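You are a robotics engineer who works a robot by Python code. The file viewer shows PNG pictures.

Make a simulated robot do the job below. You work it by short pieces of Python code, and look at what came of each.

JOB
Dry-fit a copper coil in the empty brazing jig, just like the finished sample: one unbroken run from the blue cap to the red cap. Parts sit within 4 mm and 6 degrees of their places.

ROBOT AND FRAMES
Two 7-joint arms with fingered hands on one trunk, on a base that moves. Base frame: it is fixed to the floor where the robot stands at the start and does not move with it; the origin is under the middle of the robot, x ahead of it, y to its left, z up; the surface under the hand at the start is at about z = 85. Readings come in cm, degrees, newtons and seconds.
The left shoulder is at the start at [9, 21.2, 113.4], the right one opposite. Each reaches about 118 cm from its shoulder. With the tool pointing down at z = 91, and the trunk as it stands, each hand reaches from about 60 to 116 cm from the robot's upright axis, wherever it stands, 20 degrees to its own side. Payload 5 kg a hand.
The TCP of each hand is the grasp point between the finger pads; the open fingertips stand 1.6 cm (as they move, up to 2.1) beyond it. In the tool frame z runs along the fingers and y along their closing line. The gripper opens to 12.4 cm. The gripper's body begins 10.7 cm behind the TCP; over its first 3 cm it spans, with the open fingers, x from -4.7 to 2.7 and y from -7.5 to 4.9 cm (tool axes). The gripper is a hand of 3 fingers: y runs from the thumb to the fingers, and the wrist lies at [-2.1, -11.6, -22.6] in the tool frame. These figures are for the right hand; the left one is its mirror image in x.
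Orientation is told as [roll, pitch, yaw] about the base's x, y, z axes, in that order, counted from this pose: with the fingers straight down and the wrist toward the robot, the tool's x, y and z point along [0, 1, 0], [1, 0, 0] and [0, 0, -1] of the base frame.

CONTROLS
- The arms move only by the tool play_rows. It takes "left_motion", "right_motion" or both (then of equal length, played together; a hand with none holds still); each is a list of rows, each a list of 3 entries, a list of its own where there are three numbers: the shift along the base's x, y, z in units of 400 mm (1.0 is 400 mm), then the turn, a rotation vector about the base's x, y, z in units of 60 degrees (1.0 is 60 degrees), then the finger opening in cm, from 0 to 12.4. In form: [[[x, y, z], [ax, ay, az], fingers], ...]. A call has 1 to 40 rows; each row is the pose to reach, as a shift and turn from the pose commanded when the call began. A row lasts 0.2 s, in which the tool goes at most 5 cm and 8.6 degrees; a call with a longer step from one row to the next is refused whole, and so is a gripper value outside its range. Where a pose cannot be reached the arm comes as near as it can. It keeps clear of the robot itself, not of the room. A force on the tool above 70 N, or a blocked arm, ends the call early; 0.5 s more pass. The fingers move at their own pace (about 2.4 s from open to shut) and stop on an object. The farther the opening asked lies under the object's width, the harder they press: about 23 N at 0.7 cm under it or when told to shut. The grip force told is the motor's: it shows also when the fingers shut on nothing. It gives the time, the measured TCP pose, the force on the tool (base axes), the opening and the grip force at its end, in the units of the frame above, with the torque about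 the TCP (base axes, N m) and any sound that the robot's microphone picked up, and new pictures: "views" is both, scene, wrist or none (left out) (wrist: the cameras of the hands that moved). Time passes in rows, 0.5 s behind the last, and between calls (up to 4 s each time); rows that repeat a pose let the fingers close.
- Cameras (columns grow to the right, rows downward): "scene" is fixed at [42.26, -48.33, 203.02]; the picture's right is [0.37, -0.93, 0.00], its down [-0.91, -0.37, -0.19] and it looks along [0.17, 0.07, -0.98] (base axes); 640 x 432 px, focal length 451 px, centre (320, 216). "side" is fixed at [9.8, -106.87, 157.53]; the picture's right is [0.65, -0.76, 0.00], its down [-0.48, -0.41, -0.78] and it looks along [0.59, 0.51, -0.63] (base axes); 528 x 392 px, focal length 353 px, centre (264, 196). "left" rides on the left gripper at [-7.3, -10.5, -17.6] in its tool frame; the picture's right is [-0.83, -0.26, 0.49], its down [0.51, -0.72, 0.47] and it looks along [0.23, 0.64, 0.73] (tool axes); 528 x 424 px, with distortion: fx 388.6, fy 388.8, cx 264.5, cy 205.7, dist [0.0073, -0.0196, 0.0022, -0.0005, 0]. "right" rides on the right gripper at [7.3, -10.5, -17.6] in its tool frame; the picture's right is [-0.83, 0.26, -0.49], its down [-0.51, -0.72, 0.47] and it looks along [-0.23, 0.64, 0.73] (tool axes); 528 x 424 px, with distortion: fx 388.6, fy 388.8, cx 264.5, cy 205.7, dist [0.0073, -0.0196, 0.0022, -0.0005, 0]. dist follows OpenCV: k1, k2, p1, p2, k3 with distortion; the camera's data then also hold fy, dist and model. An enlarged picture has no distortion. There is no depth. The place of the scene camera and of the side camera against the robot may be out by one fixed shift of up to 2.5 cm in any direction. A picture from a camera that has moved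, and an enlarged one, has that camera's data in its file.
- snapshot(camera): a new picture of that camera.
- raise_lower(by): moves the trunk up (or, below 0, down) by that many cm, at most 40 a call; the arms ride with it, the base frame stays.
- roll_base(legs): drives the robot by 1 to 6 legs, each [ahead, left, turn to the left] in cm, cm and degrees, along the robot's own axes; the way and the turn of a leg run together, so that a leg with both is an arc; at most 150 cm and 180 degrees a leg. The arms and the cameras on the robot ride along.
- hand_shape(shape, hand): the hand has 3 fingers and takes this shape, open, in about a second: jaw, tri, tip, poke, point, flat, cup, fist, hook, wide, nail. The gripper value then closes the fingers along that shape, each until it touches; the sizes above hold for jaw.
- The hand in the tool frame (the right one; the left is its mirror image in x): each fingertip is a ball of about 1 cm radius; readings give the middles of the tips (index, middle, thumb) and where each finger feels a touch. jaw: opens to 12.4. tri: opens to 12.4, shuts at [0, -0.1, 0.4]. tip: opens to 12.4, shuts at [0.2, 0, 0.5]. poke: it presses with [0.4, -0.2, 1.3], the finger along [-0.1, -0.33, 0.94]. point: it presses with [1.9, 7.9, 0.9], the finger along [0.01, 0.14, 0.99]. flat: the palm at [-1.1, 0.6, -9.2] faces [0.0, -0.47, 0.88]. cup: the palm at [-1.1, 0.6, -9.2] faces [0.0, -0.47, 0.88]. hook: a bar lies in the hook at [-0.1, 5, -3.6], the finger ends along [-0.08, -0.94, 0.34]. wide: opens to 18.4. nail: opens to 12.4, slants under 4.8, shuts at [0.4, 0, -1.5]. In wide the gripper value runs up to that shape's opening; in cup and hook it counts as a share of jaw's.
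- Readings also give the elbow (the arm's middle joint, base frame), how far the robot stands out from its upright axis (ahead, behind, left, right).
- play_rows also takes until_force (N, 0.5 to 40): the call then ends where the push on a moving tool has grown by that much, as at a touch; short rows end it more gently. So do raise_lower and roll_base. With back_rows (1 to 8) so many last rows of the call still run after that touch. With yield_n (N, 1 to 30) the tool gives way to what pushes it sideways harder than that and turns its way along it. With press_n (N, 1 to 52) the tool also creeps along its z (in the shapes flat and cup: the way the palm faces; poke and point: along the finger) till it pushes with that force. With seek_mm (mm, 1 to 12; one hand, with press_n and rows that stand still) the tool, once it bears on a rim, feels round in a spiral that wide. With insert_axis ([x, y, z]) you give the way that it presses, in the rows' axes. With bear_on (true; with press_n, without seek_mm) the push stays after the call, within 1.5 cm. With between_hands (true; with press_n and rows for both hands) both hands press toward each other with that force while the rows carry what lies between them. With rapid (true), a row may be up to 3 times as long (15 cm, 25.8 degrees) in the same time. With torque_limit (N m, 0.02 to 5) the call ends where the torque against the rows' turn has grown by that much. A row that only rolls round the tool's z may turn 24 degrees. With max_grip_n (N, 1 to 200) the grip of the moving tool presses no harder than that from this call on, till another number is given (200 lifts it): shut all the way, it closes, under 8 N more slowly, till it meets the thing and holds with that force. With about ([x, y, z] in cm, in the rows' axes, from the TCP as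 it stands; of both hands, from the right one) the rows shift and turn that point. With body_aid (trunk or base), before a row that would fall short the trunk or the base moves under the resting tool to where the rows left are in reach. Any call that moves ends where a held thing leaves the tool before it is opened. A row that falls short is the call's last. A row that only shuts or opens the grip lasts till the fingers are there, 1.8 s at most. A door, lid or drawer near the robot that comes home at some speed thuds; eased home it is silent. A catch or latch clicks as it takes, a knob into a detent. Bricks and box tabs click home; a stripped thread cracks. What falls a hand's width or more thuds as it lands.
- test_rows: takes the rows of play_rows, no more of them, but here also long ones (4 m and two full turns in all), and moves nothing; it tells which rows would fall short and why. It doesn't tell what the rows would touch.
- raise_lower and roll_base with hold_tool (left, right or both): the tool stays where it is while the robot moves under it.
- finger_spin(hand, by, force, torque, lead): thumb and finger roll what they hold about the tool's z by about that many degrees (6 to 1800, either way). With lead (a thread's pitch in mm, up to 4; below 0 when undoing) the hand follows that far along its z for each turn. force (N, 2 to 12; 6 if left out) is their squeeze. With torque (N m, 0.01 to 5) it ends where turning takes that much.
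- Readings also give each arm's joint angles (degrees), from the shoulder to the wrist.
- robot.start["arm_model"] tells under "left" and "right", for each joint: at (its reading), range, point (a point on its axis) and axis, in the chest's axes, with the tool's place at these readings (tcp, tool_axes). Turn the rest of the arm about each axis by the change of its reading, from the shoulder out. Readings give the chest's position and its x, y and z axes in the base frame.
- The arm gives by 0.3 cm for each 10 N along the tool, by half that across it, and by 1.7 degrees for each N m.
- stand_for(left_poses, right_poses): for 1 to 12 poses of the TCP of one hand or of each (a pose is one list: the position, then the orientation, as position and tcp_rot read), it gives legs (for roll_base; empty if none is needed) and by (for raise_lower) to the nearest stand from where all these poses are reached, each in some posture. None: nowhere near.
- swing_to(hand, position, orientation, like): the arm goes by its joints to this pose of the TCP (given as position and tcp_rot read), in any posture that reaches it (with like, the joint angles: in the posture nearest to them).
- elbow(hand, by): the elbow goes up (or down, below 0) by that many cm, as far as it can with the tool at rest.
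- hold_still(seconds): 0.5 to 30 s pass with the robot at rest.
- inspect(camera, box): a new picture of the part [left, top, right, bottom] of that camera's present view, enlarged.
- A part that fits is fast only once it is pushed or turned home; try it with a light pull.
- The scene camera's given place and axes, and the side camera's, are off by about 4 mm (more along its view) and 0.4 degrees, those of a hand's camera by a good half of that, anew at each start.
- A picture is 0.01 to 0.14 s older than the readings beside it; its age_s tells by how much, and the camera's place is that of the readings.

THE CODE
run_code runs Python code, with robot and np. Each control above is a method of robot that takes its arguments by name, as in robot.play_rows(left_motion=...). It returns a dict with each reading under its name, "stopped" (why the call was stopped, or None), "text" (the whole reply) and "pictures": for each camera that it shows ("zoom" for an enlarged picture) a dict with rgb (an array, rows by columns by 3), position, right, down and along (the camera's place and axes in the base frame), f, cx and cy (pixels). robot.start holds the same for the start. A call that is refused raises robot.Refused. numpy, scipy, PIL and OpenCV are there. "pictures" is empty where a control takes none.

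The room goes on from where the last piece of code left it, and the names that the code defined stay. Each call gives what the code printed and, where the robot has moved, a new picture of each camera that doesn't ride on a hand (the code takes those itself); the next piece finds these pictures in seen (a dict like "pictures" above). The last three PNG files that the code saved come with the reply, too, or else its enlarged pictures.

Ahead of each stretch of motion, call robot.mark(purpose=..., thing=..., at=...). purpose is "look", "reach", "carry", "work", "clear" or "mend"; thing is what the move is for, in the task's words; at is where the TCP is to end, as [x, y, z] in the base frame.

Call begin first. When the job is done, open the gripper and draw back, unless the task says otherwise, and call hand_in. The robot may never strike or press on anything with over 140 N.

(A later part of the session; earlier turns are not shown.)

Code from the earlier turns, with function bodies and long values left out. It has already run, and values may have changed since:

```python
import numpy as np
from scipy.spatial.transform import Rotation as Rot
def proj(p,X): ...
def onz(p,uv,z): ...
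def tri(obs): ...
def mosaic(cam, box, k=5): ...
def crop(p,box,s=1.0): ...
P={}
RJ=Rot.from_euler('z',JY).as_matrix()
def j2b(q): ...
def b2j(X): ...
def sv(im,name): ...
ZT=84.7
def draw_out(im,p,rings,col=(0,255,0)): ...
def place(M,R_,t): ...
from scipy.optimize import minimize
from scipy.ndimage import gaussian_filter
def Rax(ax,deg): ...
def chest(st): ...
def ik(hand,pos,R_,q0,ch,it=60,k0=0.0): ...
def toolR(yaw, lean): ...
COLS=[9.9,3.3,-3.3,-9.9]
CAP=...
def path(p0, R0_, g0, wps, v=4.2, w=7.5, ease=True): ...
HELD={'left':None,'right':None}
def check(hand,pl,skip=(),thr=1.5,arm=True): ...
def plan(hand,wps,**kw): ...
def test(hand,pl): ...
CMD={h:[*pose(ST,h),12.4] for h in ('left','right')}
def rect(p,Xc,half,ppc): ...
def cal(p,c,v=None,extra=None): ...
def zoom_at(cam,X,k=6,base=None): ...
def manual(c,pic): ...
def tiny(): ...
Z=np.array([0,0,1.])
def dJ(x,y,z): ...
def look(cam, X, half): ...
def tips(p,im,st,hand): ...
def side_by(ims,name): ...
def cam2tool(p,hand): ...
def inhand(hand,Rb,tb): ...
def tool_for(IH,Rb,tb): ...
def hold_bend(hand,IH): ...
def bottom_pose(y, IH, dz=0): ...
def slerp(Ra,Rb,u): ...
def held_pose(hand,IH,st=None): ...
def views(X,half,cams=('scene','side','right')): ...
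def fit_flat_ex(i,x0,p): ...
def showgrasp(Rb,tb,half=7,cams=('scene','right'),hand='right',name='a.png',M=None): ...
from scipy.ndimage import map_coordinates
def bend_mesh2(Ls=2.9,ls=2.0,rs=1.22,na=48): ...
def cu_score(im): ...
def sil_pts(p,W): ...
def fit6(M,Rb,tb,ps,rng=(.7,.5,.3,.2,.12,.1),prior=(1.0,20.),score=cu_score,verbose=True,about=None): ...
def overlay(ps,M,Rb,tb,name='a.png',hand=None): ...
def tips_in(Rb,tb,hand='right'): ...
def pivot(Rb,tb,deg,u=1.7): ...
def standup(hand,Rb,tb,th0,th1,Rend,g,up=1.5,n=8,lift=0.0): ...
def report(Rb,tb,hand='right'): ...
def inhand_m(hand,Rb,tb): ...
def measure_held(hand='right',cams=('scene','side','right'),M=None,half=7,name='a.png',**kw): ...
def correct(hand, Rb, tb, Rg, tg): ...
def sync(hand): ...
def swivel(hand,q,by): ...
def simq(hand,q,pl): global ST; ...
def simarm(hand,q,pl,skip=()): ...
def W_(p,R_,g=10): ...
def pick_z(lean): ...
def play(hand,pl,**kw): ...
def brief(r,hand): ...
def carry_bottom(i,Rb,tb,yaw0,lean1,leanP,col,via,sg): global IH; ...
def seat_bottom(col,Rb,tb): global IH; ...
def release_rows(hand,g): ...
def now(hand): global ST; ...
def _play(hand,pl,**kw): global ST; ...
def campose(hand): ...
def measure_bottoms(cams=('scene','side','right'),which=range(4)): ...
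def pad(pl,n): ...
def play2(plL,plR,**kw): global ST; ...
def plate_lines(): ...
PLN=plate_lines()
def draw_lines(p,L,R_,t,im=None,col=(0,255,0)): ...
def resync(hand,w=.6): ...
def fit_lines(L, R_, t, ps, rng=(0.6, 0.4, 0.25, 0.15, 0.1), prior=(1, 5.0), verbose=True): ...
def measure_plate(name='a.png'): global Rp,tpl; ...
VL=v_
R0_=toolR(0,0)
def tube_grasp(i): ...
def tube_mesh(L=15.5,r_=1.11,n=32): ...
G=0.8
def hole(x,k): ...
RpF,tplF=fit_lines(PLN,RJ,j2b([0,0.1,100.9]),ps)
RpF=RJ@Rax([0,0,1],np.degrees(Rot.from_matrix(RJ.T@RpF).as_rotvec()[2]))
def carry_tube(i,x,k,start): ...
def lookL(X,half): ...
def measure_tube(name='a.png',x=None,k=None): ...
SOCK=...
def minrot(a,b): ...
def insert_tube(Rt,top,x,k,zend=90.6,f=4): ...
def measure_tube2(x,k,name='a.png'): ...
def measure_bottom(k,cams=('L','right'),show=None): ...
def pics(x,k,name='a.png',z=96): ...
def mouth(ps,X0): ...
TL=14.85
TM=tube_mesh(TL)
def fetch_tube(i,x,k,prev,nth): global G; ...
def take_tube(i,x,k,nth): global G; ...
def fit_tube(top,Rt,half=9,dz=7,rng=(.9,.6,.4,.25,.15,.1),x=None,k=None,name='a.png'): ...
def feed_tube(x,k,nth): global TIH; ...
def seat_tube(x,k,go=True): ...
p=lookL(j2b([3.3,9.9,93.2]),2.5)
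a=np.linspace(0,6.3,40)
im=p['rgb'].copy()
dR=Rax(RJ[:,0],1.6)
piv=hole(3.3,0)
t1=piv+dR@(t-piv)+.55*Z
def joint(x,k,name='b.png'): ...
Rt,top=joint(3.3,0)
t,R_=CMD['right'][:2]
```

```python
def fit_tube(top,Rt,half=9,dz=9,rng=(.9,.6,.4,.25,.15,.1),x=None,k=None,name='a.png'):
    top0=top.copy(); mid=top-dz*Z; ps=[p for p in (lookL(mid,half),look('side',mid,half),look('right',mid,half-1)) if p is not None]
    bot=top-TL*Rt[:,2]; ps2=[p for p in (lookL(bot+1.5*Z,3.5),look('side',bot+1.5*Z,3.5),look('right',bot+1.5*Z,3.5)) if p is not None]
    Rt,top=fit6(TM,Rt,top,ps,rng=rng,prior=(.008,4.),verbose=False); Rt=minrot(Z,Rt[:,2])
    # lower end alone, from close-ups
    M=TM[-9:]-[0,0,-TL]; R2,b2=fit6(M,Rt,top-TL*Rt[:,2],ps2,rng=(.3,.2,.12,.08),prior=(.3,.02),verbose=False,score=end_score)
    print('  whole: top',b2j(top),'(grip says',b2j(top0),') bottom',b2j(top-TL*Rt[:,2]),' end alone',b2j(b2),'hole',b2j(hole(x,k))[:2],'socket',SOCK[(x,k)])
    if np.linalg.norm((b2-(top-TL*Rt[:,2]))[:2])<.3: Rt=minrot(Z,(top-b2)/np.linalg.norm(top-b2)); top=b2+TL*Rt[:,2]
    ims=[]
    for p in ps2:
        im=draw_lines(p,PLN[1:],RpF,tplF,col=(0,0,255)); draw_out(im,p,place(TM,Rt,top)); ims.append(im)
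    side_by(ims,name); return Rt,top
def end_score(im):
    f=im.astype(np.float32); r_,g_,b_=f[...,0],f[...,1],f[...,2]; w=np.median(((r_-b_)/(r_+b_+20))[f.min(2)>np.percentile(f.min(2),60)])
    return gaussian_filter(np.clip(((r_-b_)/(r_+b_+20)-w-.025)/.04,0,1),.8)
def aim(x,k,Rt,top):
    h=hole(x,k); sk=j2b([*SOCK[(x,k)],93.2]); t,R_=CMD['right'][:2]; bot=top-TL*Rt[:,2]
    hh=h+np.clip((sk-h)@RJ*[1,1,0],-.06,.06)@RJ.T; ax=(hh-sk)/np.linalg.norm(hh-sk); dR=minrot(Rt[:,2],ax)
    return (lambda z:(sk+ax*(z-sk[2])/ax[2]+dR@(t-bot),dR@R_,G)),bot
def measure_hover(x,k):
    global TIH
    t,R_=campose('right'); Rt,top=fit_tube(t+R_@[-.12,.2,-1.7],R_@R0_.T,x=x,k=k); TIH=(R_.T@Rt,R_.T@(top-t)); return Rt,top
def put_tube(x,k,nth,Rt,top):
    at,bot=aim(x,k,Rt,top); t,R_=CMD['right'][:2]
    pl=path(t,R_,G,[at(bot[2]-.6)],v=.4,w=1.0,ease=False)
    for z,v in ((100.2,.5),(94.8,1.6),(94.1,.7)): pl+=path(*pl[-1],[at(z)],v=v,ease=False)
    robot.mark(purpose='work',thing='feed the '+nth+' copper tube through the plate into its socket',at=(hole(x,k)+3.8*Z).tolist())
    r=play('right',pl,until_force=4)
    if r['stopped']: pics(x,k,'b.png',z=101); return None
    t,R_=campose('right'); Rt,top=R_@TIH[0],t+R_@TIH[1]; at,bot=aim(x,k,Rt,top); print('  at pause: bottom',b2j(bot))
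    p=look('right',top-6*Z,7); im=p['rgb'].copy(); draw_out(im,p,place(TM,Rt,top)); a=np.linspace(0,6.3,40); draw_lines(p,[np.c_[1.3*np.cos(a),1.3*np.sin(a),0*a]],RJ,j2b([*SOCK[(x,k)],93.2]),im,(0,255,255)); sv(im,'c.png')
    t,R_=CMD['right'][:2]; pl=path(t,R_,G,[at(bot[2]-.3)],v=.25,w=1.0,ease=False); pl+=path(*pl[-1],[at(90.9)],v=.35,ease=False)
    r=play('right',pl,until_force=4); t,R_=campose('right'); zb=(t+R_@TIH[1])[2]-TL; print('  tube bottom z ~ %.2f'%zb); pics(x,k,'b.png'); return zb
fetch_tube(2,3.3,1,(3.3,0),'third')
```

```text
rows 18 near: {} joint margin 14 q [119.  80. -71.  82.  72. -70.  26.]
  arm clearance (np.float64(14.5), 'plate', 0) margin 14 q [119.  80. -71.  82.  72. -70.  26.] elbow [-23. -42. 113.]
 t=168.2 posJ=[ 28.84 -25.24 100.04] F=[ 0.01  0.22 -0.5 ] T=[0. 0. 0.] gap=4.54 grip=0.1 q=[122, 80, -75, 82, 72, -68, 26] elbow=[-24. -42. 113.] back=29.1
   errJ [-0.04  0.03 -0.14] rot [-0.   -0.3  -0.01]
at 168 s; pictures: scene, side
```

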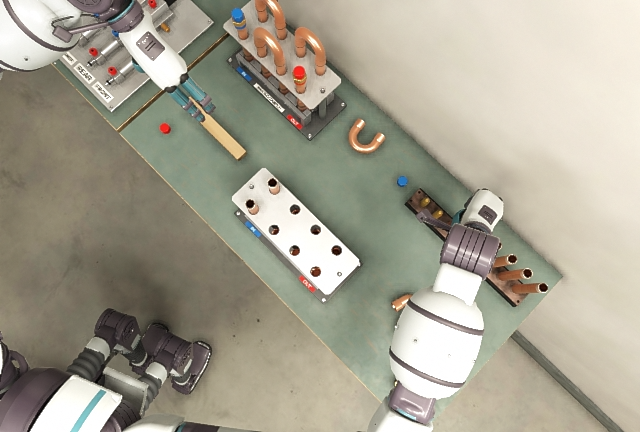

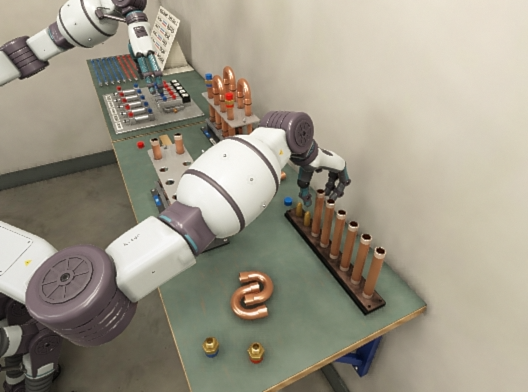

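```python
ps=[look('scene',j2b([0,0,100.8]),15),cal(zoom_at('left',j2b([0,0,100.8]),2.0),'L',extra=VL['e'])]
Rx,tx=fit_lines(PLN,RpF,tplF,ps,rng=(.3,.2,.1)); RpF=RJ@Rax([0,0,1],np.degrees(Rot.from_matrix(RJ.T@Rx).as_rotvec()[2])); tplF=tx.copy(); tplF[2]=100.92
a=np.linspace(0,6.3,60); RING=np.c_[1.25*np.cos(a),1.25*np.sin(a),0*a]
def socket_view(keys,name='b.png'):
    ims=[]
    for x,k in keys:
        p=look('scene',j2b([x,COLS[k],96]),2.5); q=crop(p,[*(proj(p,j2b([x,COLS[k],96]))[0]-65),*(proj(p,j2b([x,COLS[k],96]))[0]+65)],2.2)
        q['rgb']=np.clip(255*(q['rgb']/255.)**.6,0,255).astype(np.uint8); ims.append(draw_lines(q,[RING],RJ,j2b([*SOCK[(x,k)],93.2]),col=(0,255,0)))
    side_by(ims,name)
socket_view([(3.3,1),(-3.3,1),(3.3,2),(-3.3,2),(3.3,3),(-3.3,3)])
take_tube(2,3.3,1,'third')
```

```text
plate fit pts [209, 187] med 0.014 cJ [ -0.09   0.07 100.91] rotJ [ 0.17 -0.23  0.2 ]
  resync [ 0.03 -0.   -0.23]
 t=169.9 posJ=[ 28.69 -25.15 100.35] F=[ 0.39 -0.16  0.7 ] T=[ 0.   -0.01  0.  ] gap=1.51 grip=12.1 q=[122, 80, -75, 82, 72, -69, 26] elbow=[-24. -42. 113.] back=29.0
   ['right_touch: [[0.62, 0.94, 0.41], [-0.81, 0.89, 0.39], [-0.01, -0.97, 0.33]]']
   errJ [-0.18  0.11  0.17] rot [-0.   -0.3  -0.01]
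 rows 16 near: {} joint margin 9 q [ 133.   70.  -65.  122.   74. -105.   67.]
  arm clearance (np.float64(17.4), 'plate', 0) margin 9 q [ 133.   70.  -65.  122.   74. -106.   67.] elbow [-18. -37. 117.]
 t=172.4 posJ=[ 22.53 -22.78 116.02] F=[ 0.64 -0.49 -0.5 ] T=[0.06 0.01 0.  ] gap=0.78 grip=11.8 q=[132, 79, -67, 87, 72, -88, 27] elbow=[-23. -42. 116.] back=29.0
   ['heard: thud', 'stopped in row 11 (right hand): the held thing left the tool; the commanded pose is now the measured one']
   errJ [ 19.43 -26.17   0.5 ] rot [ 0.2  -0.1  -0.21]
Traceback (most recent call last):
  File "code88", line 12, in <module>
    take_tube(2,3.3,1,'third')
    ~~~~~~~~~^^^^^^^^^^^^^^^^^
  File "code80", line 25, in take_tube
    play('right',pl); tiny()
    ~~~~^^^^^^^^^^^^
  File "code43", line 5, in play
    if r['stopped'] and not ('until_force' in kw and 'as much as was asked' in r['stopped']) and 'press_n' not in kw: raise RuntimeError('unexpected stop')
                                                                                                                      ^^^^^^^^^^^^^^^^^^^^^^^^^^^^^^^^^^^^^
RuntimeError: unexpected stop
at 172 s; pictures: scene, side, b.png
```

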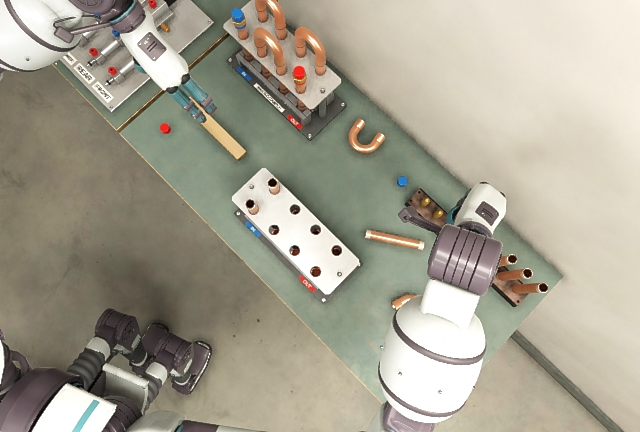

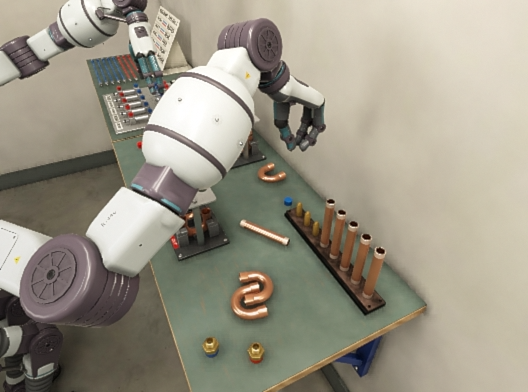

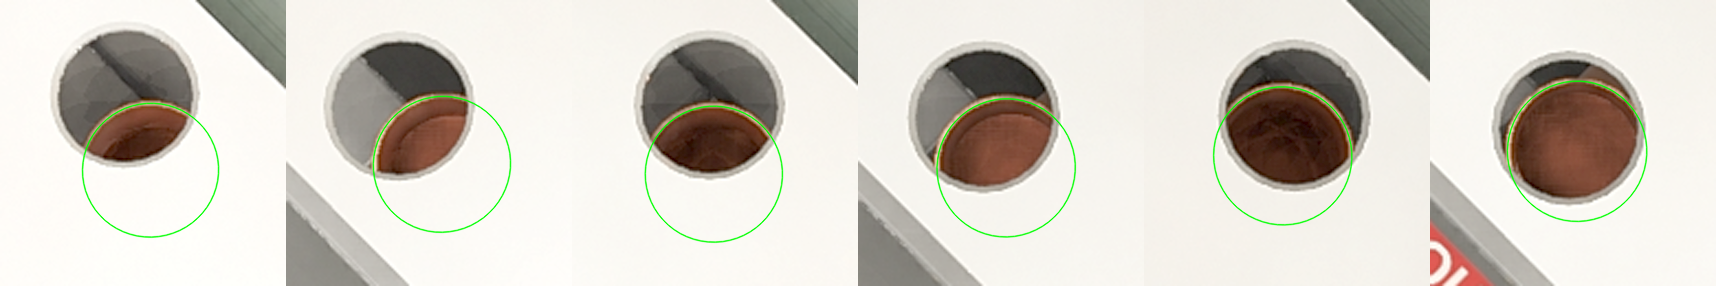

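```python
Rt,top=measure_hover(3.3,1)
```

```text
whole: top [ 22.11 -23.01 117.88] (grip says [ 22.64 -22.79 117.88] ) bottom [ 22.52 -23.8  103.06]  end alone [ 22.56 -23.47 102.96] hole [3.19 3.38] socket (3.32, 3.35)
at 173 s; pictures: a.png
```

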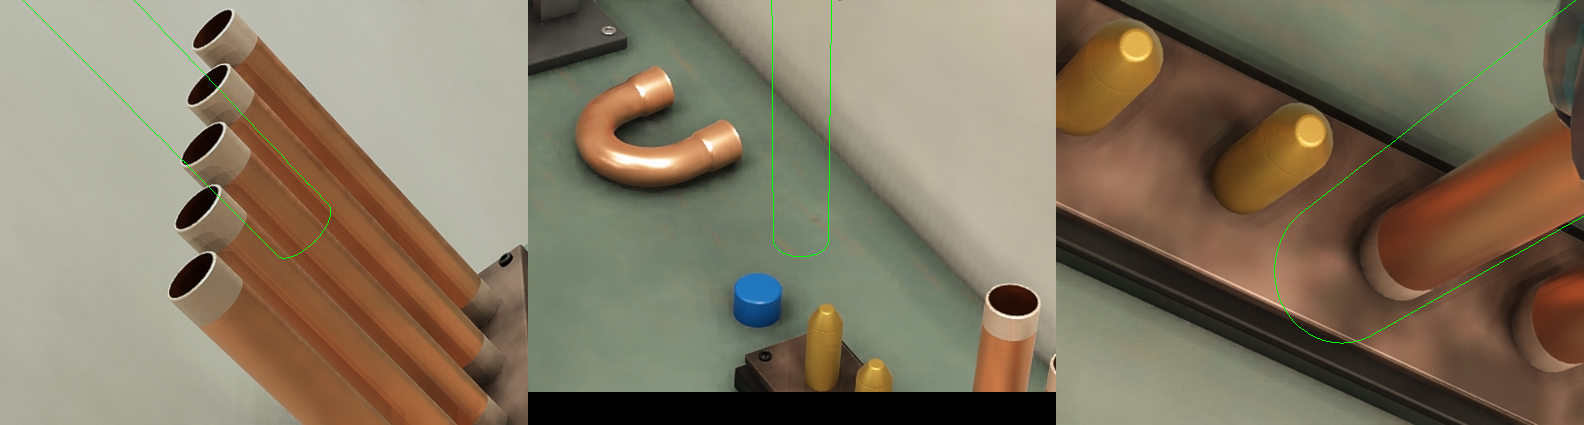

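```python
HELD['right']=None; sync('right')
S=cal(mosaic('scene',[350,165,460,275],5),'S'); p2=look('side',j2b([15,-17,86]),10); p3=look('right',j2b([15,-17,86]),10); p4=lookL(j2b([15,-17,86]),10)
e1=onz(cal(robot.snapshot(camera='scene')['pictures']['scene'],'S'),(365.5,233.8),ZT+1.1); e2=onz(cal(robot.snapshot(camera='scene')['pictures']['scene'],'S'),(423.5,246.3),ZT+1.1)
d=(e2-e1)/np.linalg.norm(e2-e1); ps=[p for p in (S,p2,p3) if p is not None]
Rt,top=fit6(TM,minrot(Z,d),e2,ps,rng=(.7,.5,.3,.2,.1),prior=(.3,5.)); Rt=minrot(Z,Rt[:,2])
print('ends',b2j(top),b2j(top-TL*Rt[:,2]),'dir',np.degrees(np.arctan2(*(Rt[:,2]@RJ)[1::-1]))); overlay(ps,TM,Rt,top)
print('blue cap then',b2j(P['capB']),'now',b2j(onz(S,np.mean(np.nonzero((S['rgb'][...,2].astype(int)-S['rgb'][...,0])>120),1)[::-1],P['capB'][2]-.2)))
```

```text
fit: pts [168, 178] med 0.007 cm shiftJ [-0.03  0.25 -0.11] rotJ [-1.35  2.43  0.27]
ends [ 21.16 -23.87  85.97] [ 13.08 -11.42  86.01] dir -57.022230466992305
blue cap then [29.89 -8.61 86.43] now [29.93 -8.59 86.23]
at 173 s; pictures: a.png
```

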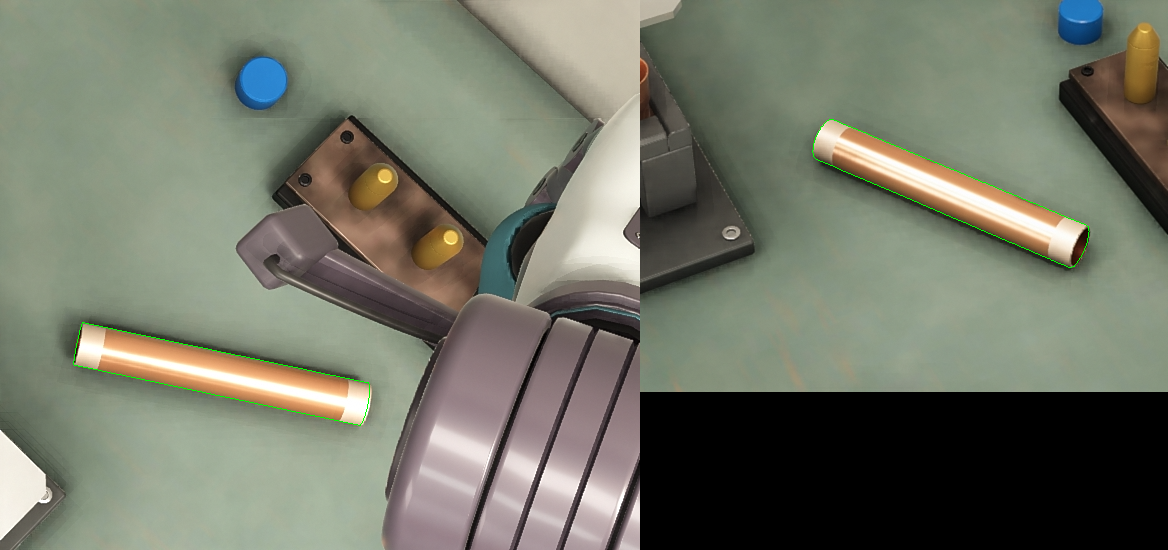

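```python
LT=(Rt.copy(),top.copy()); ax=Rt[:,2].copy(); ax[2]=0; ax/=np.linalg.norm(ax); ytube=np.degrees(np.arctan2(*(ax@RJ)[1::-1]))+90
for i in range(3): CAP['peg%d'%i]=((29,-16.5-4.4*i,86),(29,-16.5-4.4*i,91.3),.9)
PCt=np.array([.1,-.1,.45]); gR=toolR(ytube,0); pin=top-1.9*ax; gp=pin-gR@PCt; gp[2]=ZT+1.62
robot.mark(purpose='mend',thing='pick up the dropped third copper tube',at=gp.tolist())
r=robot.hand_shape(shape='tip',hand='right'); ST=r; CMD['right'][2]=12.0
pl=plan('right',[(gp+dJ(-1,0,14),gR,6),(gp+dJ(0,0,5),gR,4.2),(gp+.8*Z,gR,4.2)],v=3.5)
check('right',pl+[(gp,gR,4.2)]); simarm('right',ST['right_joint angles'],pl)
r=play('right',pl); print(r['right_fingertips'])
r=play('right',plan('right',[(gp-.5*Z,gR,4.2)],v=.25,ease=False),until_force=2.5); print(r['right_fingertips'])
print(tips_in(Rt,top)); showgrasp(Rt,top,half=6,cams=('side','right'),M=TM)
```

```text
rows 11 near: {'peg1': (0.9, 'row10', 'hand18'), 'table': (0.1, 'row10', 'hand0')} joint margin 29 q [107.  89. -77.  91.  96. -49. -10.]
  arm clearance (np.float64(13.7), 'plate', 9) margin 29 q [108.  89. -77.  91.  96. -50. -10.] elbow [-30. -46. 112.]
 t=176.2 posJ=[ 20.21 -22.25  87.54] F=[ 0.92 -0.37  0.4 ] T=[-0.02 -0.05 -0.03] gap=4.44 grip=0.1 q=[106, 89, -74, 91, 95, -51, -10] elbow=[-30. -46. 112.] back=29.1
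   errJ [-0.05  0.06  0.14] rot [-0.14  0.03 -0.09]
[[0.09, 3.16, 0.46], [-1.33, -0.43, -5.73], [-0.07, -3.39, 0.41]]
 t=177.9 posJ=[ 20.19 -22.24  86.68] F=[-0.3  0.2 -0.3] T=[-0.02  0.    0.01] gap=4.19 grip=0.0 q=[105, 89, -74, 91, 95, -50, -10] elbow=[-30. -46. 113.] back=29.1
   ['right_touch: [[0.5, 3.38, 1.68], -, -]', "stopped in row 6 (right hand): the force on the tool changed by as much as was asked; the commanded pose now lies on the row's line, as far along as the tool got"]
   errJ [-0.07  0.06  0.58] rot [-0.08 -0.05 -0.09]
[[0.09, 3.16, 0.46], [-1.35, -0.34, -5.62], [-0.03, -3.27, 0.44]]
[array([ 3.14,  0.8 , -1.98]), array([-3.19, -0.29, -1.87])]
at 178 s; pictures: scene, side, a.png
```

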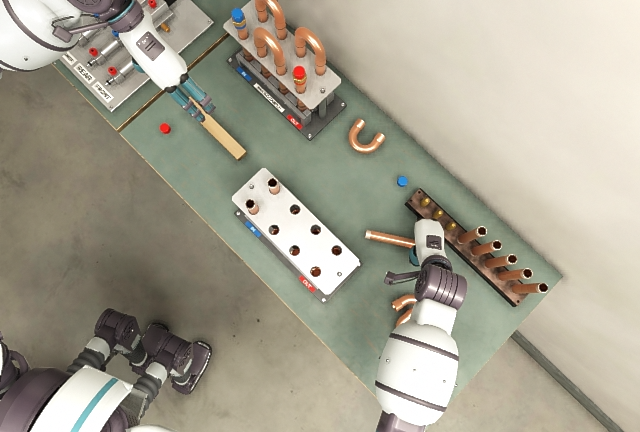

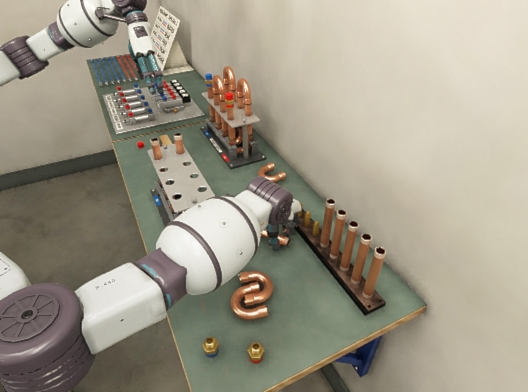

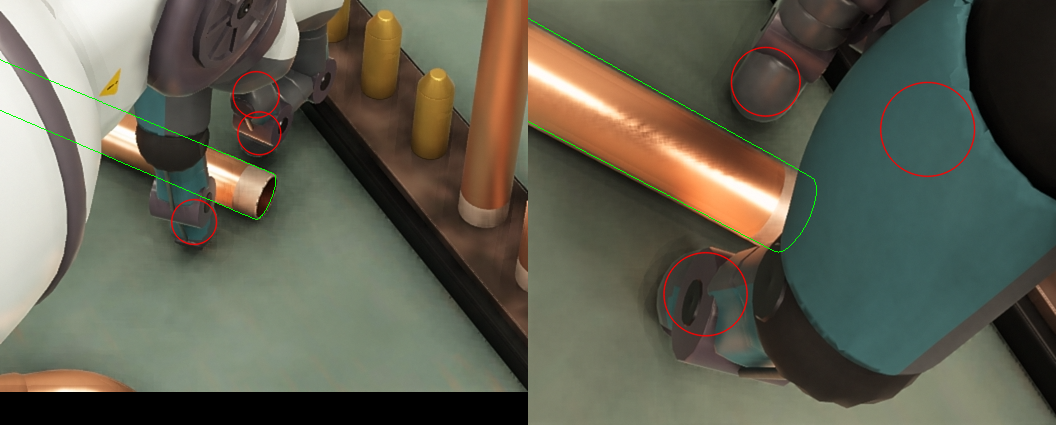

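```python
t,R_,_=CMD['right']; G=1.2
r=play('right',[(t,R_,2.8),(t,R_,G),(t,R_,G),(t,R_,G)],max_grip_n=5); print(r['right_fingertips'])
assert r['right_finger_gap']>1.5
def tube_arc(t0,th0,th1,n,R0a,R1a):
    rr=TL-1.9; out=[]
    for u in np.arange(1,n+1)/n:
        u=u*u*(3-2*u)*.5+u*.5; th=np.radians(th0+(th1-th0)*u); Ru=slerp(R0a,R1a,u)
        d=ax*(rr*(np.cos(th)-1)-1.11*np.sin(th))+Z*(rr*np.sin(th)+1.11*(np.cos(th)-1))
        out.append((t0+gR@PCt+d-Ru@PCt,Ru,G))
    return out
T0=t.copy(); R1_=toolR(ytube,4)
pl=tube_arc(T0,0,30,6,gR,R1_); check('right',pl+tube_arc(T0,30,86,10,R1_,toolR(ytube,10)))
r=play('right',pl); print(r['right_fingertips'])
t,R_=campose('right'); a30=ax*np.cos(np.radians(30))+Z*.5; Rt=minrot(Z,a30); top=t+R_@PCt+1.9*a30
ps=[p for c,p in views(top-6*a30,9)]; Rt,top=fit6(TM,Rt,top,ps,prior=(.3,5.)); overlay(ps,TM,Rt,top,hand='right')
def tube_tips(Rt,top):
    a_=Rt[:,2]; t,R_=campose('right'); e=np.cross(R_[:,1],a_); e/=np.linalg.norm(e)
    print('  tips (along, across, off):',[np.array([(q-top)@a_,(q-top)@np.cross(a_,e),(q-top)@e]) for q in [t+R_@np.array(ST['right_fingertips'][j]) for j in (0,2)]],'axisJ',a_@RJ,'low end',b2j(top-TL*a_))
tube_tips(Rt,top)
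```

```text
t=180.6 posJ=[ 20.19 -22.23  86.67] F=[ 0.   0.  -0.7] T=[ 0.03 -0.03 -0.01] gap=1.98 grip=5.5 q=[105, 89, -74, 91, 95, -50, -10] elbow=[-30. -46. 113.] back=29.1
   ['right_touch: [[0.33, 1.34, 0.67], -, [-0.07, -0.96, 0.3]]']
   errJ [-0.08  0.07 -0.01] rot [-0.08 -0.05 -0.09]
[[0.22, 1.87, 0.49], [-1.3, -0.53, -6.65], [-0.01, -1.83, 0.28]]
 rows 16 near: {'table': (1.0, 'row0', 'hand0'), 'peg1': (1.0, 'row0', 'hand18')} joint margin 31 q [109.  88. -64. 113.  75. -67.  14.]
 t=182.2 posJ=[ 19.12 -20.15  92.99] F=[-0.43  0.25 -1.  ] T=[-0.04 -0.02  0.  ] gap=1.92 grip=5.0 q=[107, 89, -70, 97, 88, -57, -3] elbow=[-30. -46. 113.] back=29.0
   ['right_touch: [[0.19, 1.15, 0.49], -, [0.04, -1.06, 0.27]]']
   errJ [ 0.12  0.21 -0.02] rot [-0.28  0.06 -0.19]
[[0.22, 1.87, 0.49], [-1.35, -0.36, -6.89], [-0.01, -1.83, 0.28]]
  fit: pts [102, 129, 152] med 0.030 cm shiftJ [ 0.32  0.01 -0.13] rotJ [ 1.08 -2.45  4.3 ]
  tips (along, across, off): [array([-2.03,  1.78, -0.23]), array([-1.88, -1.93, -0.32])] axisJ [ 0.5  -0.7   0.51] low end [ 12.6  -11.19  85.84]
at 182 s; pictures: scene, side, a.png
```

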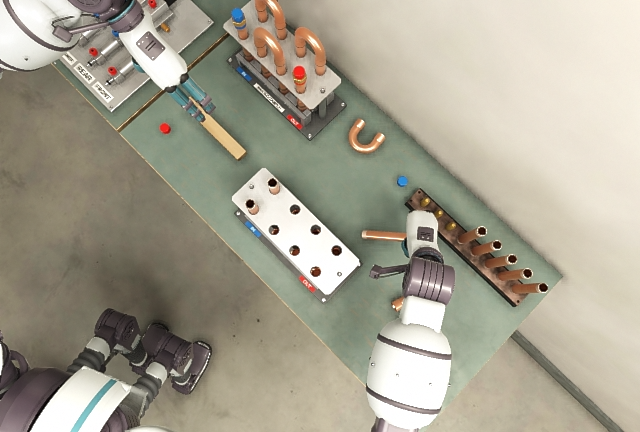

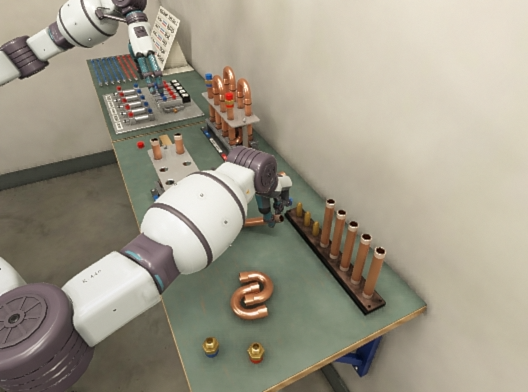

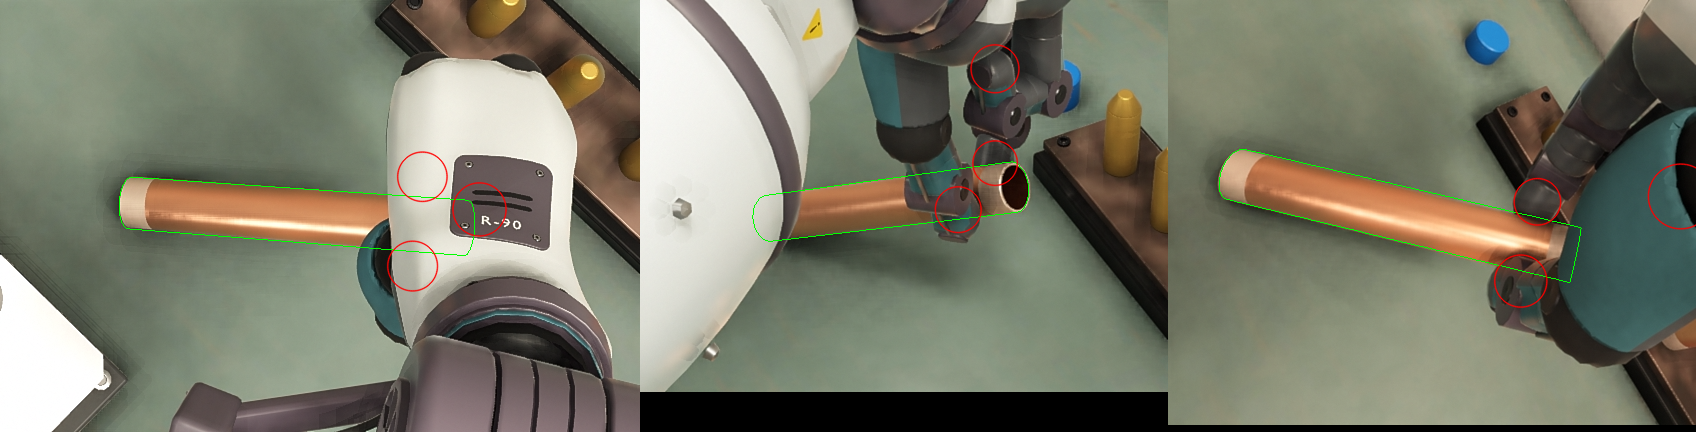

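```python
pl=tube_arc(T0,30,88,11,R1_,toolR(ytube,7)); pl=[(p+dJ(-.3,0,0)*(i+1)/11,R_,g) for i,(p,R_,g) in enumerate(pl)]
r=play('right',pl); print(r['right_fingertips'])
t,R_=campose('right'); Rt=np.eye(3); top=t+R_@PCt+1.9*Z
ps=[p for p in (lookL(top-7*Z,9),look('side',top-7*Z,9),look('right',top-7*Z,8)) if p is not None]; Rt,top=fit6(TM,Rt,top,ps,rng=(1.2,.8,.5,.3,.2,.1),prior=(.1,8.)); overlay(ps,TM,Rt,top,hand='right'); tube_tips(Rt,top)
```

```text
t=184.7 posJ=[ 12.29 -10.8   98.57] F=[ 1.75 -0.02 -1.5 ] T=[-0.03  0.01  0.  ] gap=1.92 grip=5.0 q=[109, 89, -64, 113, 78, -66, 14] elbow=[-30. -46. 113.] back=29.0
   ['right_touch: [[0.19, 1.01, 0.45], -, [-0.03, -0.98, 0.31]]']
   errJ [-0.24  0.04  0.01] rot [-0.08 -0.05  0.21]
[[0.22, 1.87, 0.49], [-1.35, -0.36, -6.89], [-0.01, -1.83, 0.28]]
  fit: pts [134, 151, 85] med 0.023 cm shiftJ [ 0.53 -0.43  0.23] rotJ [  6.01  10.3  -32.91]
  tips (along, across, off): [array([-2.23,  1.84, -0.31]), array([-2.1 , -1.87, -0.16])] axisJ [ 0.14 -0.15  0.98] low end [10.78 -8.9  85.63]
at 185 s; pictures: scene, side, a.png
```

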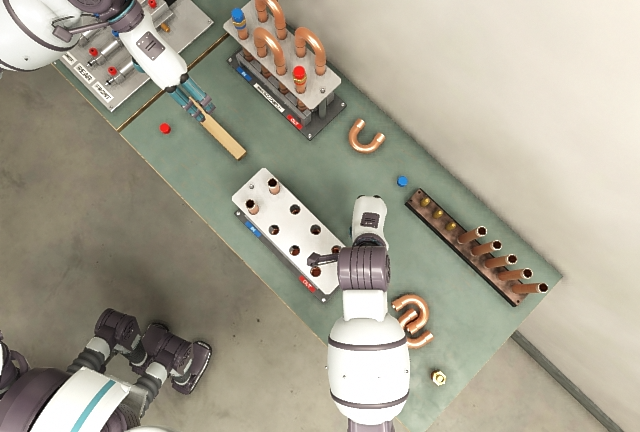

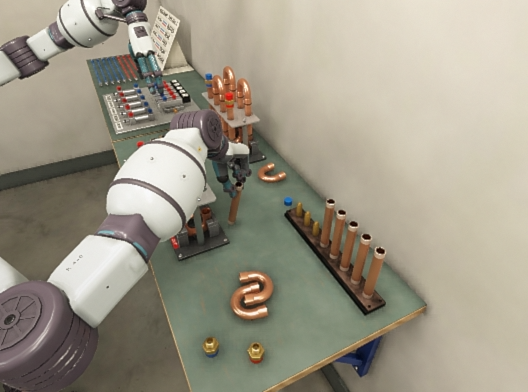

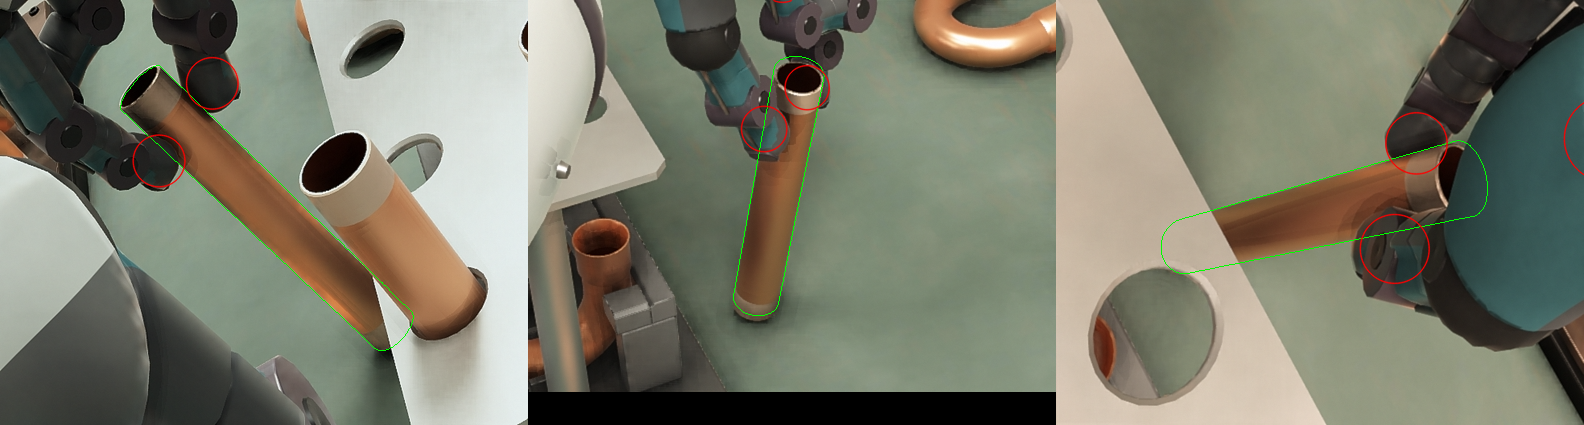

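```python
top=top-.25*Rt[:,2]; Rt=minrot(Z,Rt[:,2]); t,R_=campose('right'); TIH=(R_.T@Rt,R_.T@(top-t))
HELD['right']=np.array([[*(TIH[1]-z*TIH[0][:,2]),1.11] for z in np.linspace(1.1,13.75,14)])
t,R_,_=CMD['right']; dR=minrot(Rt[:,2],Z); R2=dR@R_; bot=top-TL*Rt[:,2]
hv=hole(3.3,1)+1.5*Z+dR@(t-bot)
pl=path(t,R_,G,[(t+dJ(0,0,4),slerp(R_,R2,.4),G),(t+dJ(-.5,3,15),R2,G),(hv+dJ(4,-3,1.5),R2,G),(hv,R2,G)],v=2.2,w=4)
check('right',pl); simarm('right',ST['right_joint angles'],pl); tr=test('right',pl+[(hv-10*Z,R2,G)]); check('right',[(hv-10.8*Z,R2,G)],skip=('plate','railB'))
assert 'every row is in reach' in tr['text']
robot.mark(purpose='carry',thing='third copper tube into the jig',at=(hv-10.8*Z).tolist())
r=play('right',pl); tiny()
```

```text
rows 16 near: {'table': (1.1, 'row0', 'held')} joint margin 15 q [ 126.   70.  -56.  124.   71. -100.   30.]
  arm clearance (np.float64(13.4), 'plate', 0) margin 15 q [ 126.   70.  -56.  124.   71. -100.   30.] elbow [-18. -37. 115.]
  test: every row is in reach
right fingertips at the last pose, as now bent (base frame): [[60.8, -36.6, 105.4], [58.1, -36.1, 112.8], [57.0, -37.4, 105.5]]
 rows 1 near: {'c2': (-1.7, 'row0', 'held')} joint margin 13 q [115.  75. -59. 131.  64. -90.  35.]
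 t=188.4 posJ=[  2.95   3.51 115.78] F=[-0.29 -0.34  0.  ] T=[ 0.01 -0.03 -0.02] gap=1.89 grip=4.5 q=[126, 70, -57, 124, 72, -99, 31] elbow=[-18. -37. 116.] back=29.0
   ['right_touch: [[0.26, 1.17, 0.53], -, [0.09, -1.01, 0.42]]']
   errJ [-0.15  0.11 -0.08] rot [0.07 0.03 0.1 ]
at 188 s; pictures: scene, side
```

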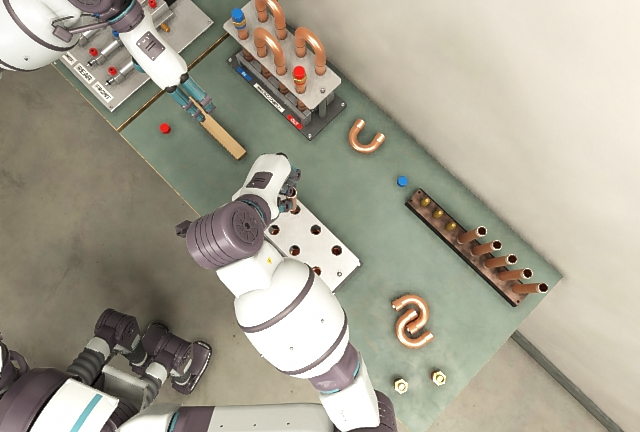

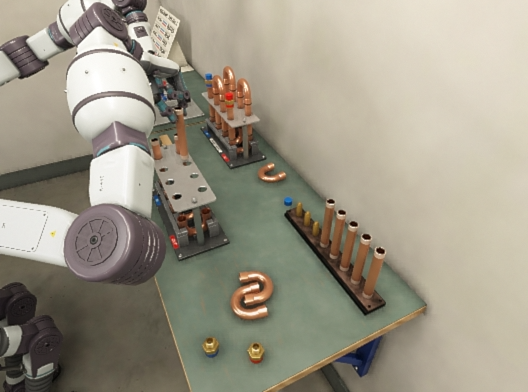

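```python
def ring_center(p,X0,rad=1.04):
    # bright rim of a tube's mouth: best circle in a level top view
    im,Q=rect(p,X0,2.0,40); g=gaussian_filter(im.astype(np.float32).mean(2),.8); n=len(g); a=np.linspace(0,2*np.pi,72,endpoint=False); ca,sa=np.cos(a),np.sin(a)
    def sc(c):
        f=lambda r_: map_coordinates(g,[c[1]+40*r_*sa,c[0]+40*r_*ca],order=1); o,i=f(rad),f(rad-.14); return np.clip((o-i)/(o+i+20),0,.45).mean()
    best=max(((sc((x,y)),x,y) for x in np.arange(n/2-30,n/2+30,2) for y in np.arange(n/2-30,n/2+30,2)))
    r_=minimize(lambda c:-sc(c),best[1:],method='Nelder-Mead',options=dict(xatol=.05,fatol=1e-5)); c=r_.x
    X=np.array([map_coordinates(Q[...,j],[[c[1]],[c[0]]],order=1)[0] for j in range(3)]); return proj(p,X)[0],-r_.fun
def top_ring(X0,cams=('L','side','scene','right'),thr=.2,verbose=True):
    obs=[];info=[]
    for c in cams:
        p=lookL(X0,3) if c=='L' else look(c,X0,3)
        if p is None: continue
        uv,q=ring_center(p,X0); info.append('%s %.2f'%(c,q))
        if q>thr: obs.append((p,uv))
    if len(obs)<2: print('  ring: too few',info); return None
    X_,e_=tri(obs)
    if verbose: print('  ring',b2j(X_),np.round(e_,2),info)
    return X_ if max(e_)<.12 else None
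def fit_tube(top,Rt,half=9,dz=9,rng=(.9,.6,.4,.25,.15,.1),x=None,k=None,name='a.png'):
    top0=top.copy(); X_=top_ring(top); pr=.02
    if X_ is not None and np.linalg.norm(X_-top)<.9: top=X_; pr=.003
    mid=top-dz*Z; ps=[p for p in (lookL(mid,half),look('side',mid,half),look('right',mid,half-1)) if p is not None]
    Rt,top=fit6(TM,Rt,top,ps,rng=rng,prior=(pr,6.),verbose=False); Rt=minrot(Z,Rt[:,2]); bot=top-TL*Rt[:,2]
    ps2=[p for p in (lookL(bot+1.2*Z,2.8),look('side',bot+1.2*Z,2.8),look('right',bot+1.2*Z,2.8)) if p is not None]
    M=TM[-7:]-[0,0,-TL]; R2,b2=fit6(M,Rt,bot,ps2,rng=(.3,.2,.12,.08),prior=(.3,.02),verbose=False,score=end_score)
    print('  whole: top',b2j(top),'(grip says',b2j(top0),') bottom',b2j(bot),' end alone',b2j(b2),'hole',b2j(hole(x,k))[:2],'socket',SOCK[(x,k)])
    if np.linalg.norm(b2-bot)<.35: b2=(b2*2+bot)/3; Rt=minrot(Z,(top-b2)/np.linalg.norm(top-b2)); top=b2+TL*Rt[:,2]
    ims=[]
    for p in ps2:
        im=draw_lines(p,PLN[1:],RpF,tplF,col=(0,0,255)); draw_out(im,p,place(TM,Rt,top)); ims.append(im)
    side_by(ims,name); return Rt,top
t,R_=campose('right'); Rt,top=fit_tube(t+R_@TIH[1],R_@TIH[0],x=3.3,k=1); TIH=(R_.T@Rt,R_.T@(top-t))
```

```text
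ring [  3.24   3.19 117.42] [0. 0.] ['side 0.44', 'scene 0.29', 'right 0.20']
  whole: top [  3.29   3.21 117.42] (grip says [  3.27   3.28 117.4 ] ) bottom [  3.13   3.94 102.59]  end alone [  3.04   3.95 102.48] hole [3.19 3.38] socket (3.32, 3.35)
at 188 s; pictures: a.png
```

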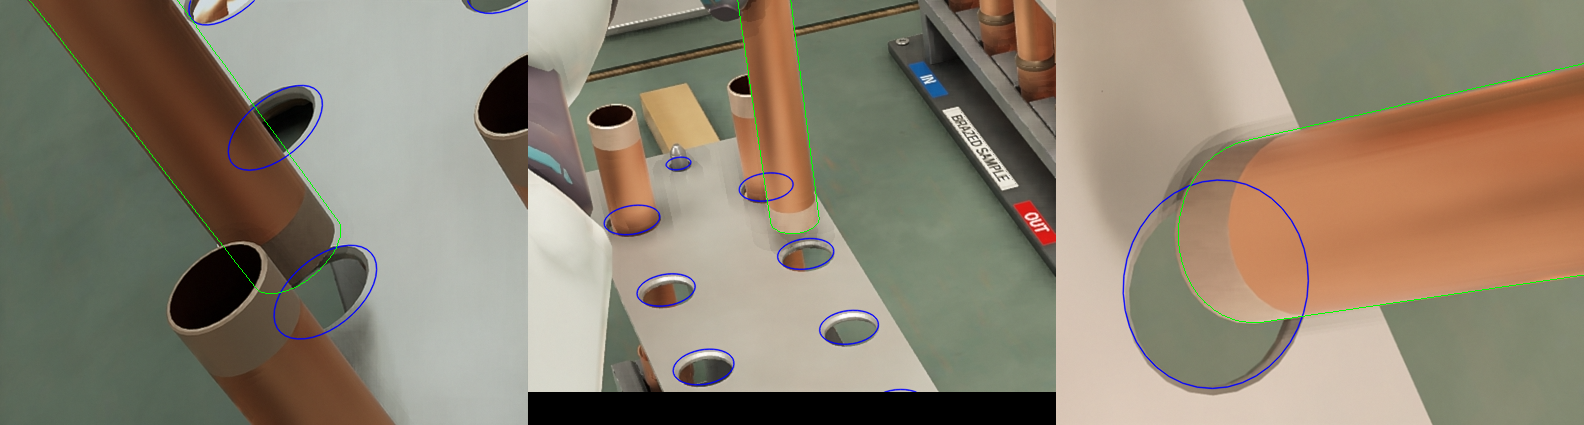

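```python
zb=put_tube(3.3,1,'third',Rt,top)
```

```text
t=191.6 posJ=[  3.07   3.58 111.42] F=[-0.43  0.25 -0.7 ] T=[-0.    0.01  0.  ] gap=1.19 grip=4.6 q=[124, 71, -60, 128, 67, -97, 32] elbow=[-18. -37. 114.] back=29.1
   ['stopped in row 11 (right hand): the held thing left the tool; the commanded pose is now the measured one']
   errJ [0.04 0.12 3.96] rot [-0.09 -0.11  0.32]
Traceback (most recent call last):
  File "code96", line 2, in <module>
    zb=put_tube(3.3,1,'third',Rt,top)
  File "code87", line 29, in put_tube
    r=play('right',pl,until_force=4)
  File "code43", line 5, in play
    if r['stopped'] and not ('until_force' in kw and 'as much as was asked' in r['stopped']) and 'press_n' not in kw: raise RuntimeError('unexpected stop')
                                                                                                                      ^^^^^^^^^^^^^^^^^^^^^^^^^^^^^^^^^^^^^
RuntimeError: unexpected stop
at 192 s; pictures: scene, side
```

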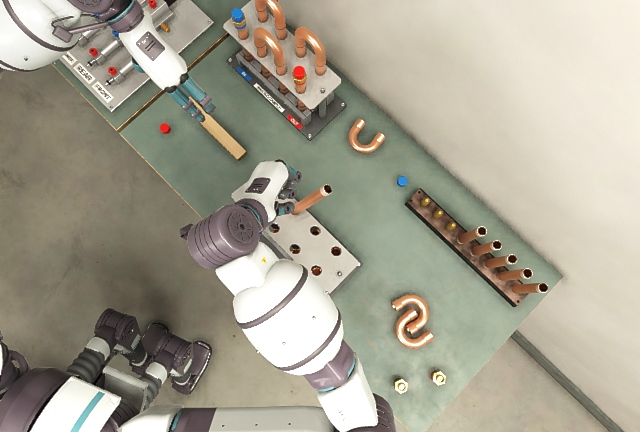

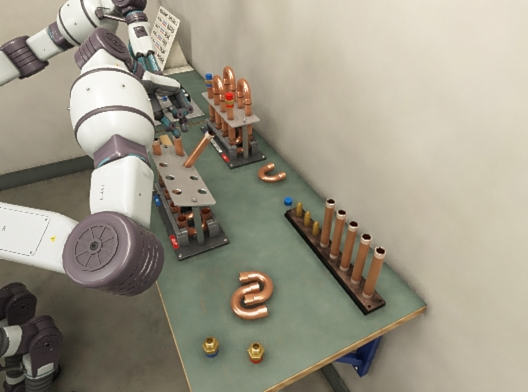

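```python
HELD['right']=None
side_by([robot.snapshot(camera=c)['pictures'][c]['rgb'] for c in ('scene','side','left')],'a.png')
side_by([look('scene',j2b([4,0,100]),16)['rgb'],look('side',j2b([4,0,100]),16)['rgb'],lookL(j2b([4,0,100]),14)['rgb']],'b.png')
```

```text
at 192 s; pictures: a.png, b.png
```

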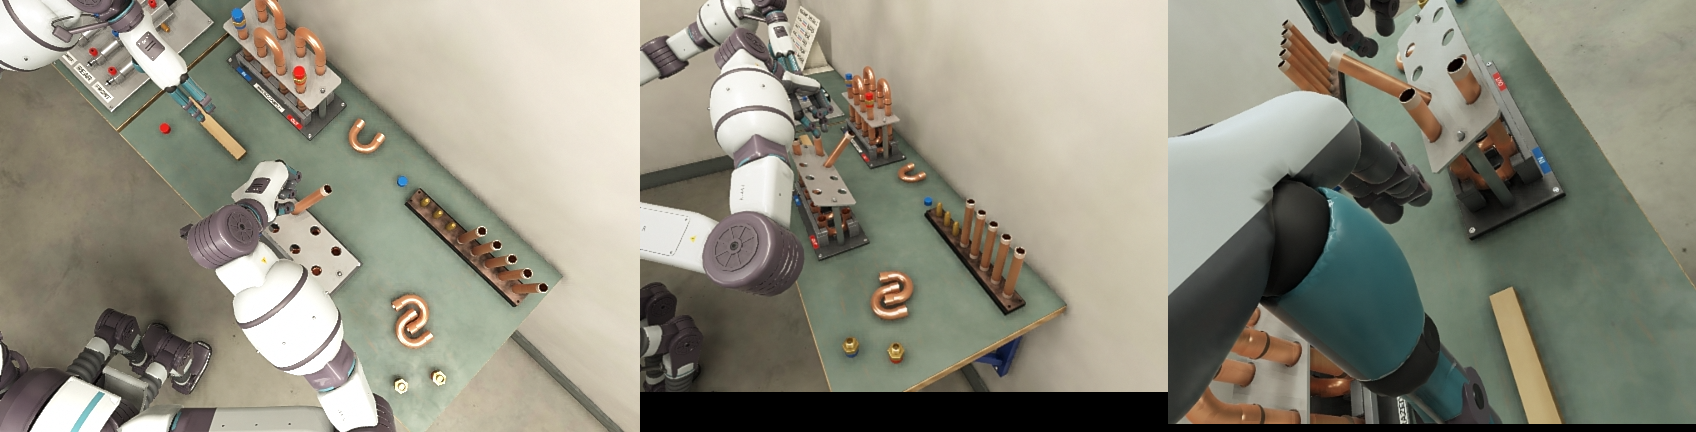

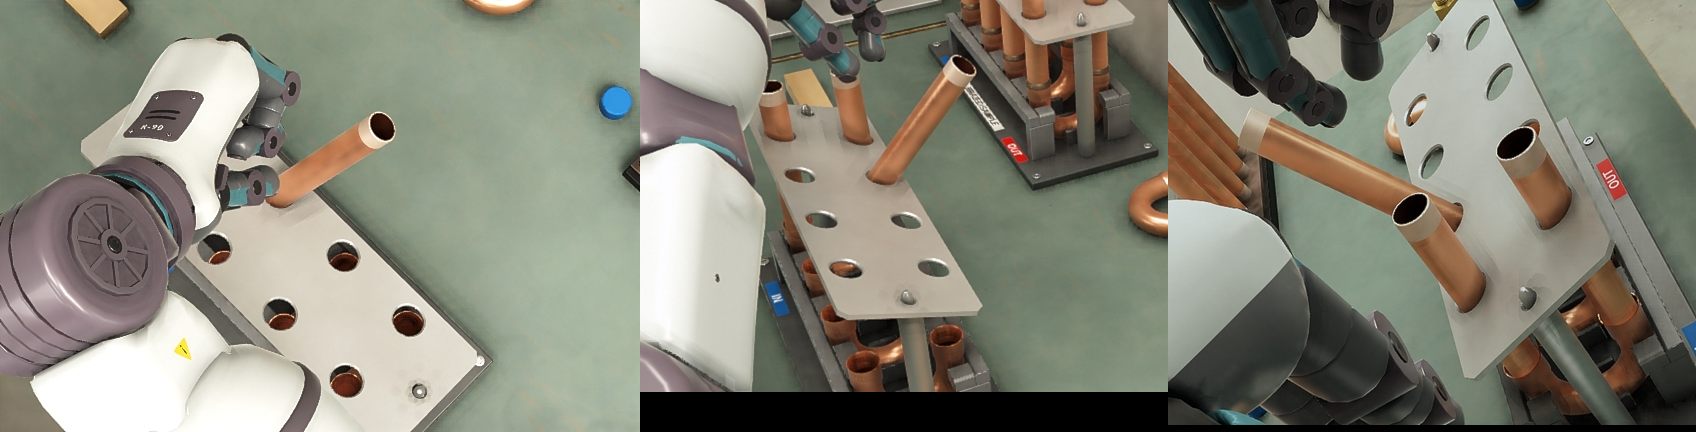

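```python
ps=[look('scene',j2b([4,0,100]),16),look('side',j2b([4,0,100]),16)]
X_,e_=tri([(ps[0],(382,126)),(ps[1],(962-640,65))]); print(b2j(X_),e_)
h=hole(3.3,1); a_=(X_-h)/np.linalg.norm(X_-h); mid=X_-5*a_
ps=[p for p in (look('scene',mid,8),look('side',mid,8),lookL(mid,8)) if p is not None]
Rt,top=fit6(TM[:25],minrot(Z,a_),X_,ps,rng=(.5,.3,.2,.1),prior=(.02,5.)); Rt=minrot(Z,Rt[:,2]); a_=Rt[:,2]
print('top',b2j(top),'axisJ',a_@RJ,'tilt',np.degrees(np.arccos(a_[2])),'to hole',np.linalg.norm(top-h),'low end',b2j(top-TL*a_)); overlay(ps,TM,Rt,top)
ps=[look('scene',j2b([0,0,100.8]),15),cal(zoom_at('left',j2b([0,0,100.8]),2.0),'L',extra=VL['e']),look('side',j2b([0,0,100.8]),15)]
Rx,tx=fit_lines(PLN,RpF,tplF,ps,rng=(.6,.3,.2,.1))
for yaw in (0,20,40,60,80):
    gR=minrot(Z,a_)@toolR(yaw,0); gp=top-1.7*a_-gR@np.array([-.1,.1,0]); q,err,mg,pts=ik('right',gp,gR,ST['right_joint angles'],chest(ST),40,.02); print(yaw,np.round(q),round(err,2),round(mg))
```

```text
[  9.95  -0.07 110.3 ] [0.045473356162898285, 0.04547335616292391]
  fit: pts [151, 157, 106] med 0.022 cm shiftJ [-0.04 -0.02 -0.13] rotJ [-10.17   2.53 -12.94]
top [  9.91  -0.09 110.17] axisJ [ 0.53 -0.27  0.8 ] tilt 36.60930437472239 to hole 11.943741010284684 low end [ 2.01  3.91 98.25]
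  plate fit pts [131, 132, 150] med 0.060 cJ [  0.04   0.1  100.89] rotJ [ 0.66 16.84  0.01]
0 [ 120.   70.  -61.   96.   98. -101.   57.] 0.0 14
20 [116.  72. -58.  95. 106. -92.  38.] 0.0 23
40 [113.  73. -57.  92. 116. -86.  16.] 0.0 29
60 [110.  72. -56.  87. 127. -86.  -5.] 0.0 29
80 [109.  69. -55.  81. 136. -91. -25.] 0.0 24
at 192 s; pictures: a.png
```

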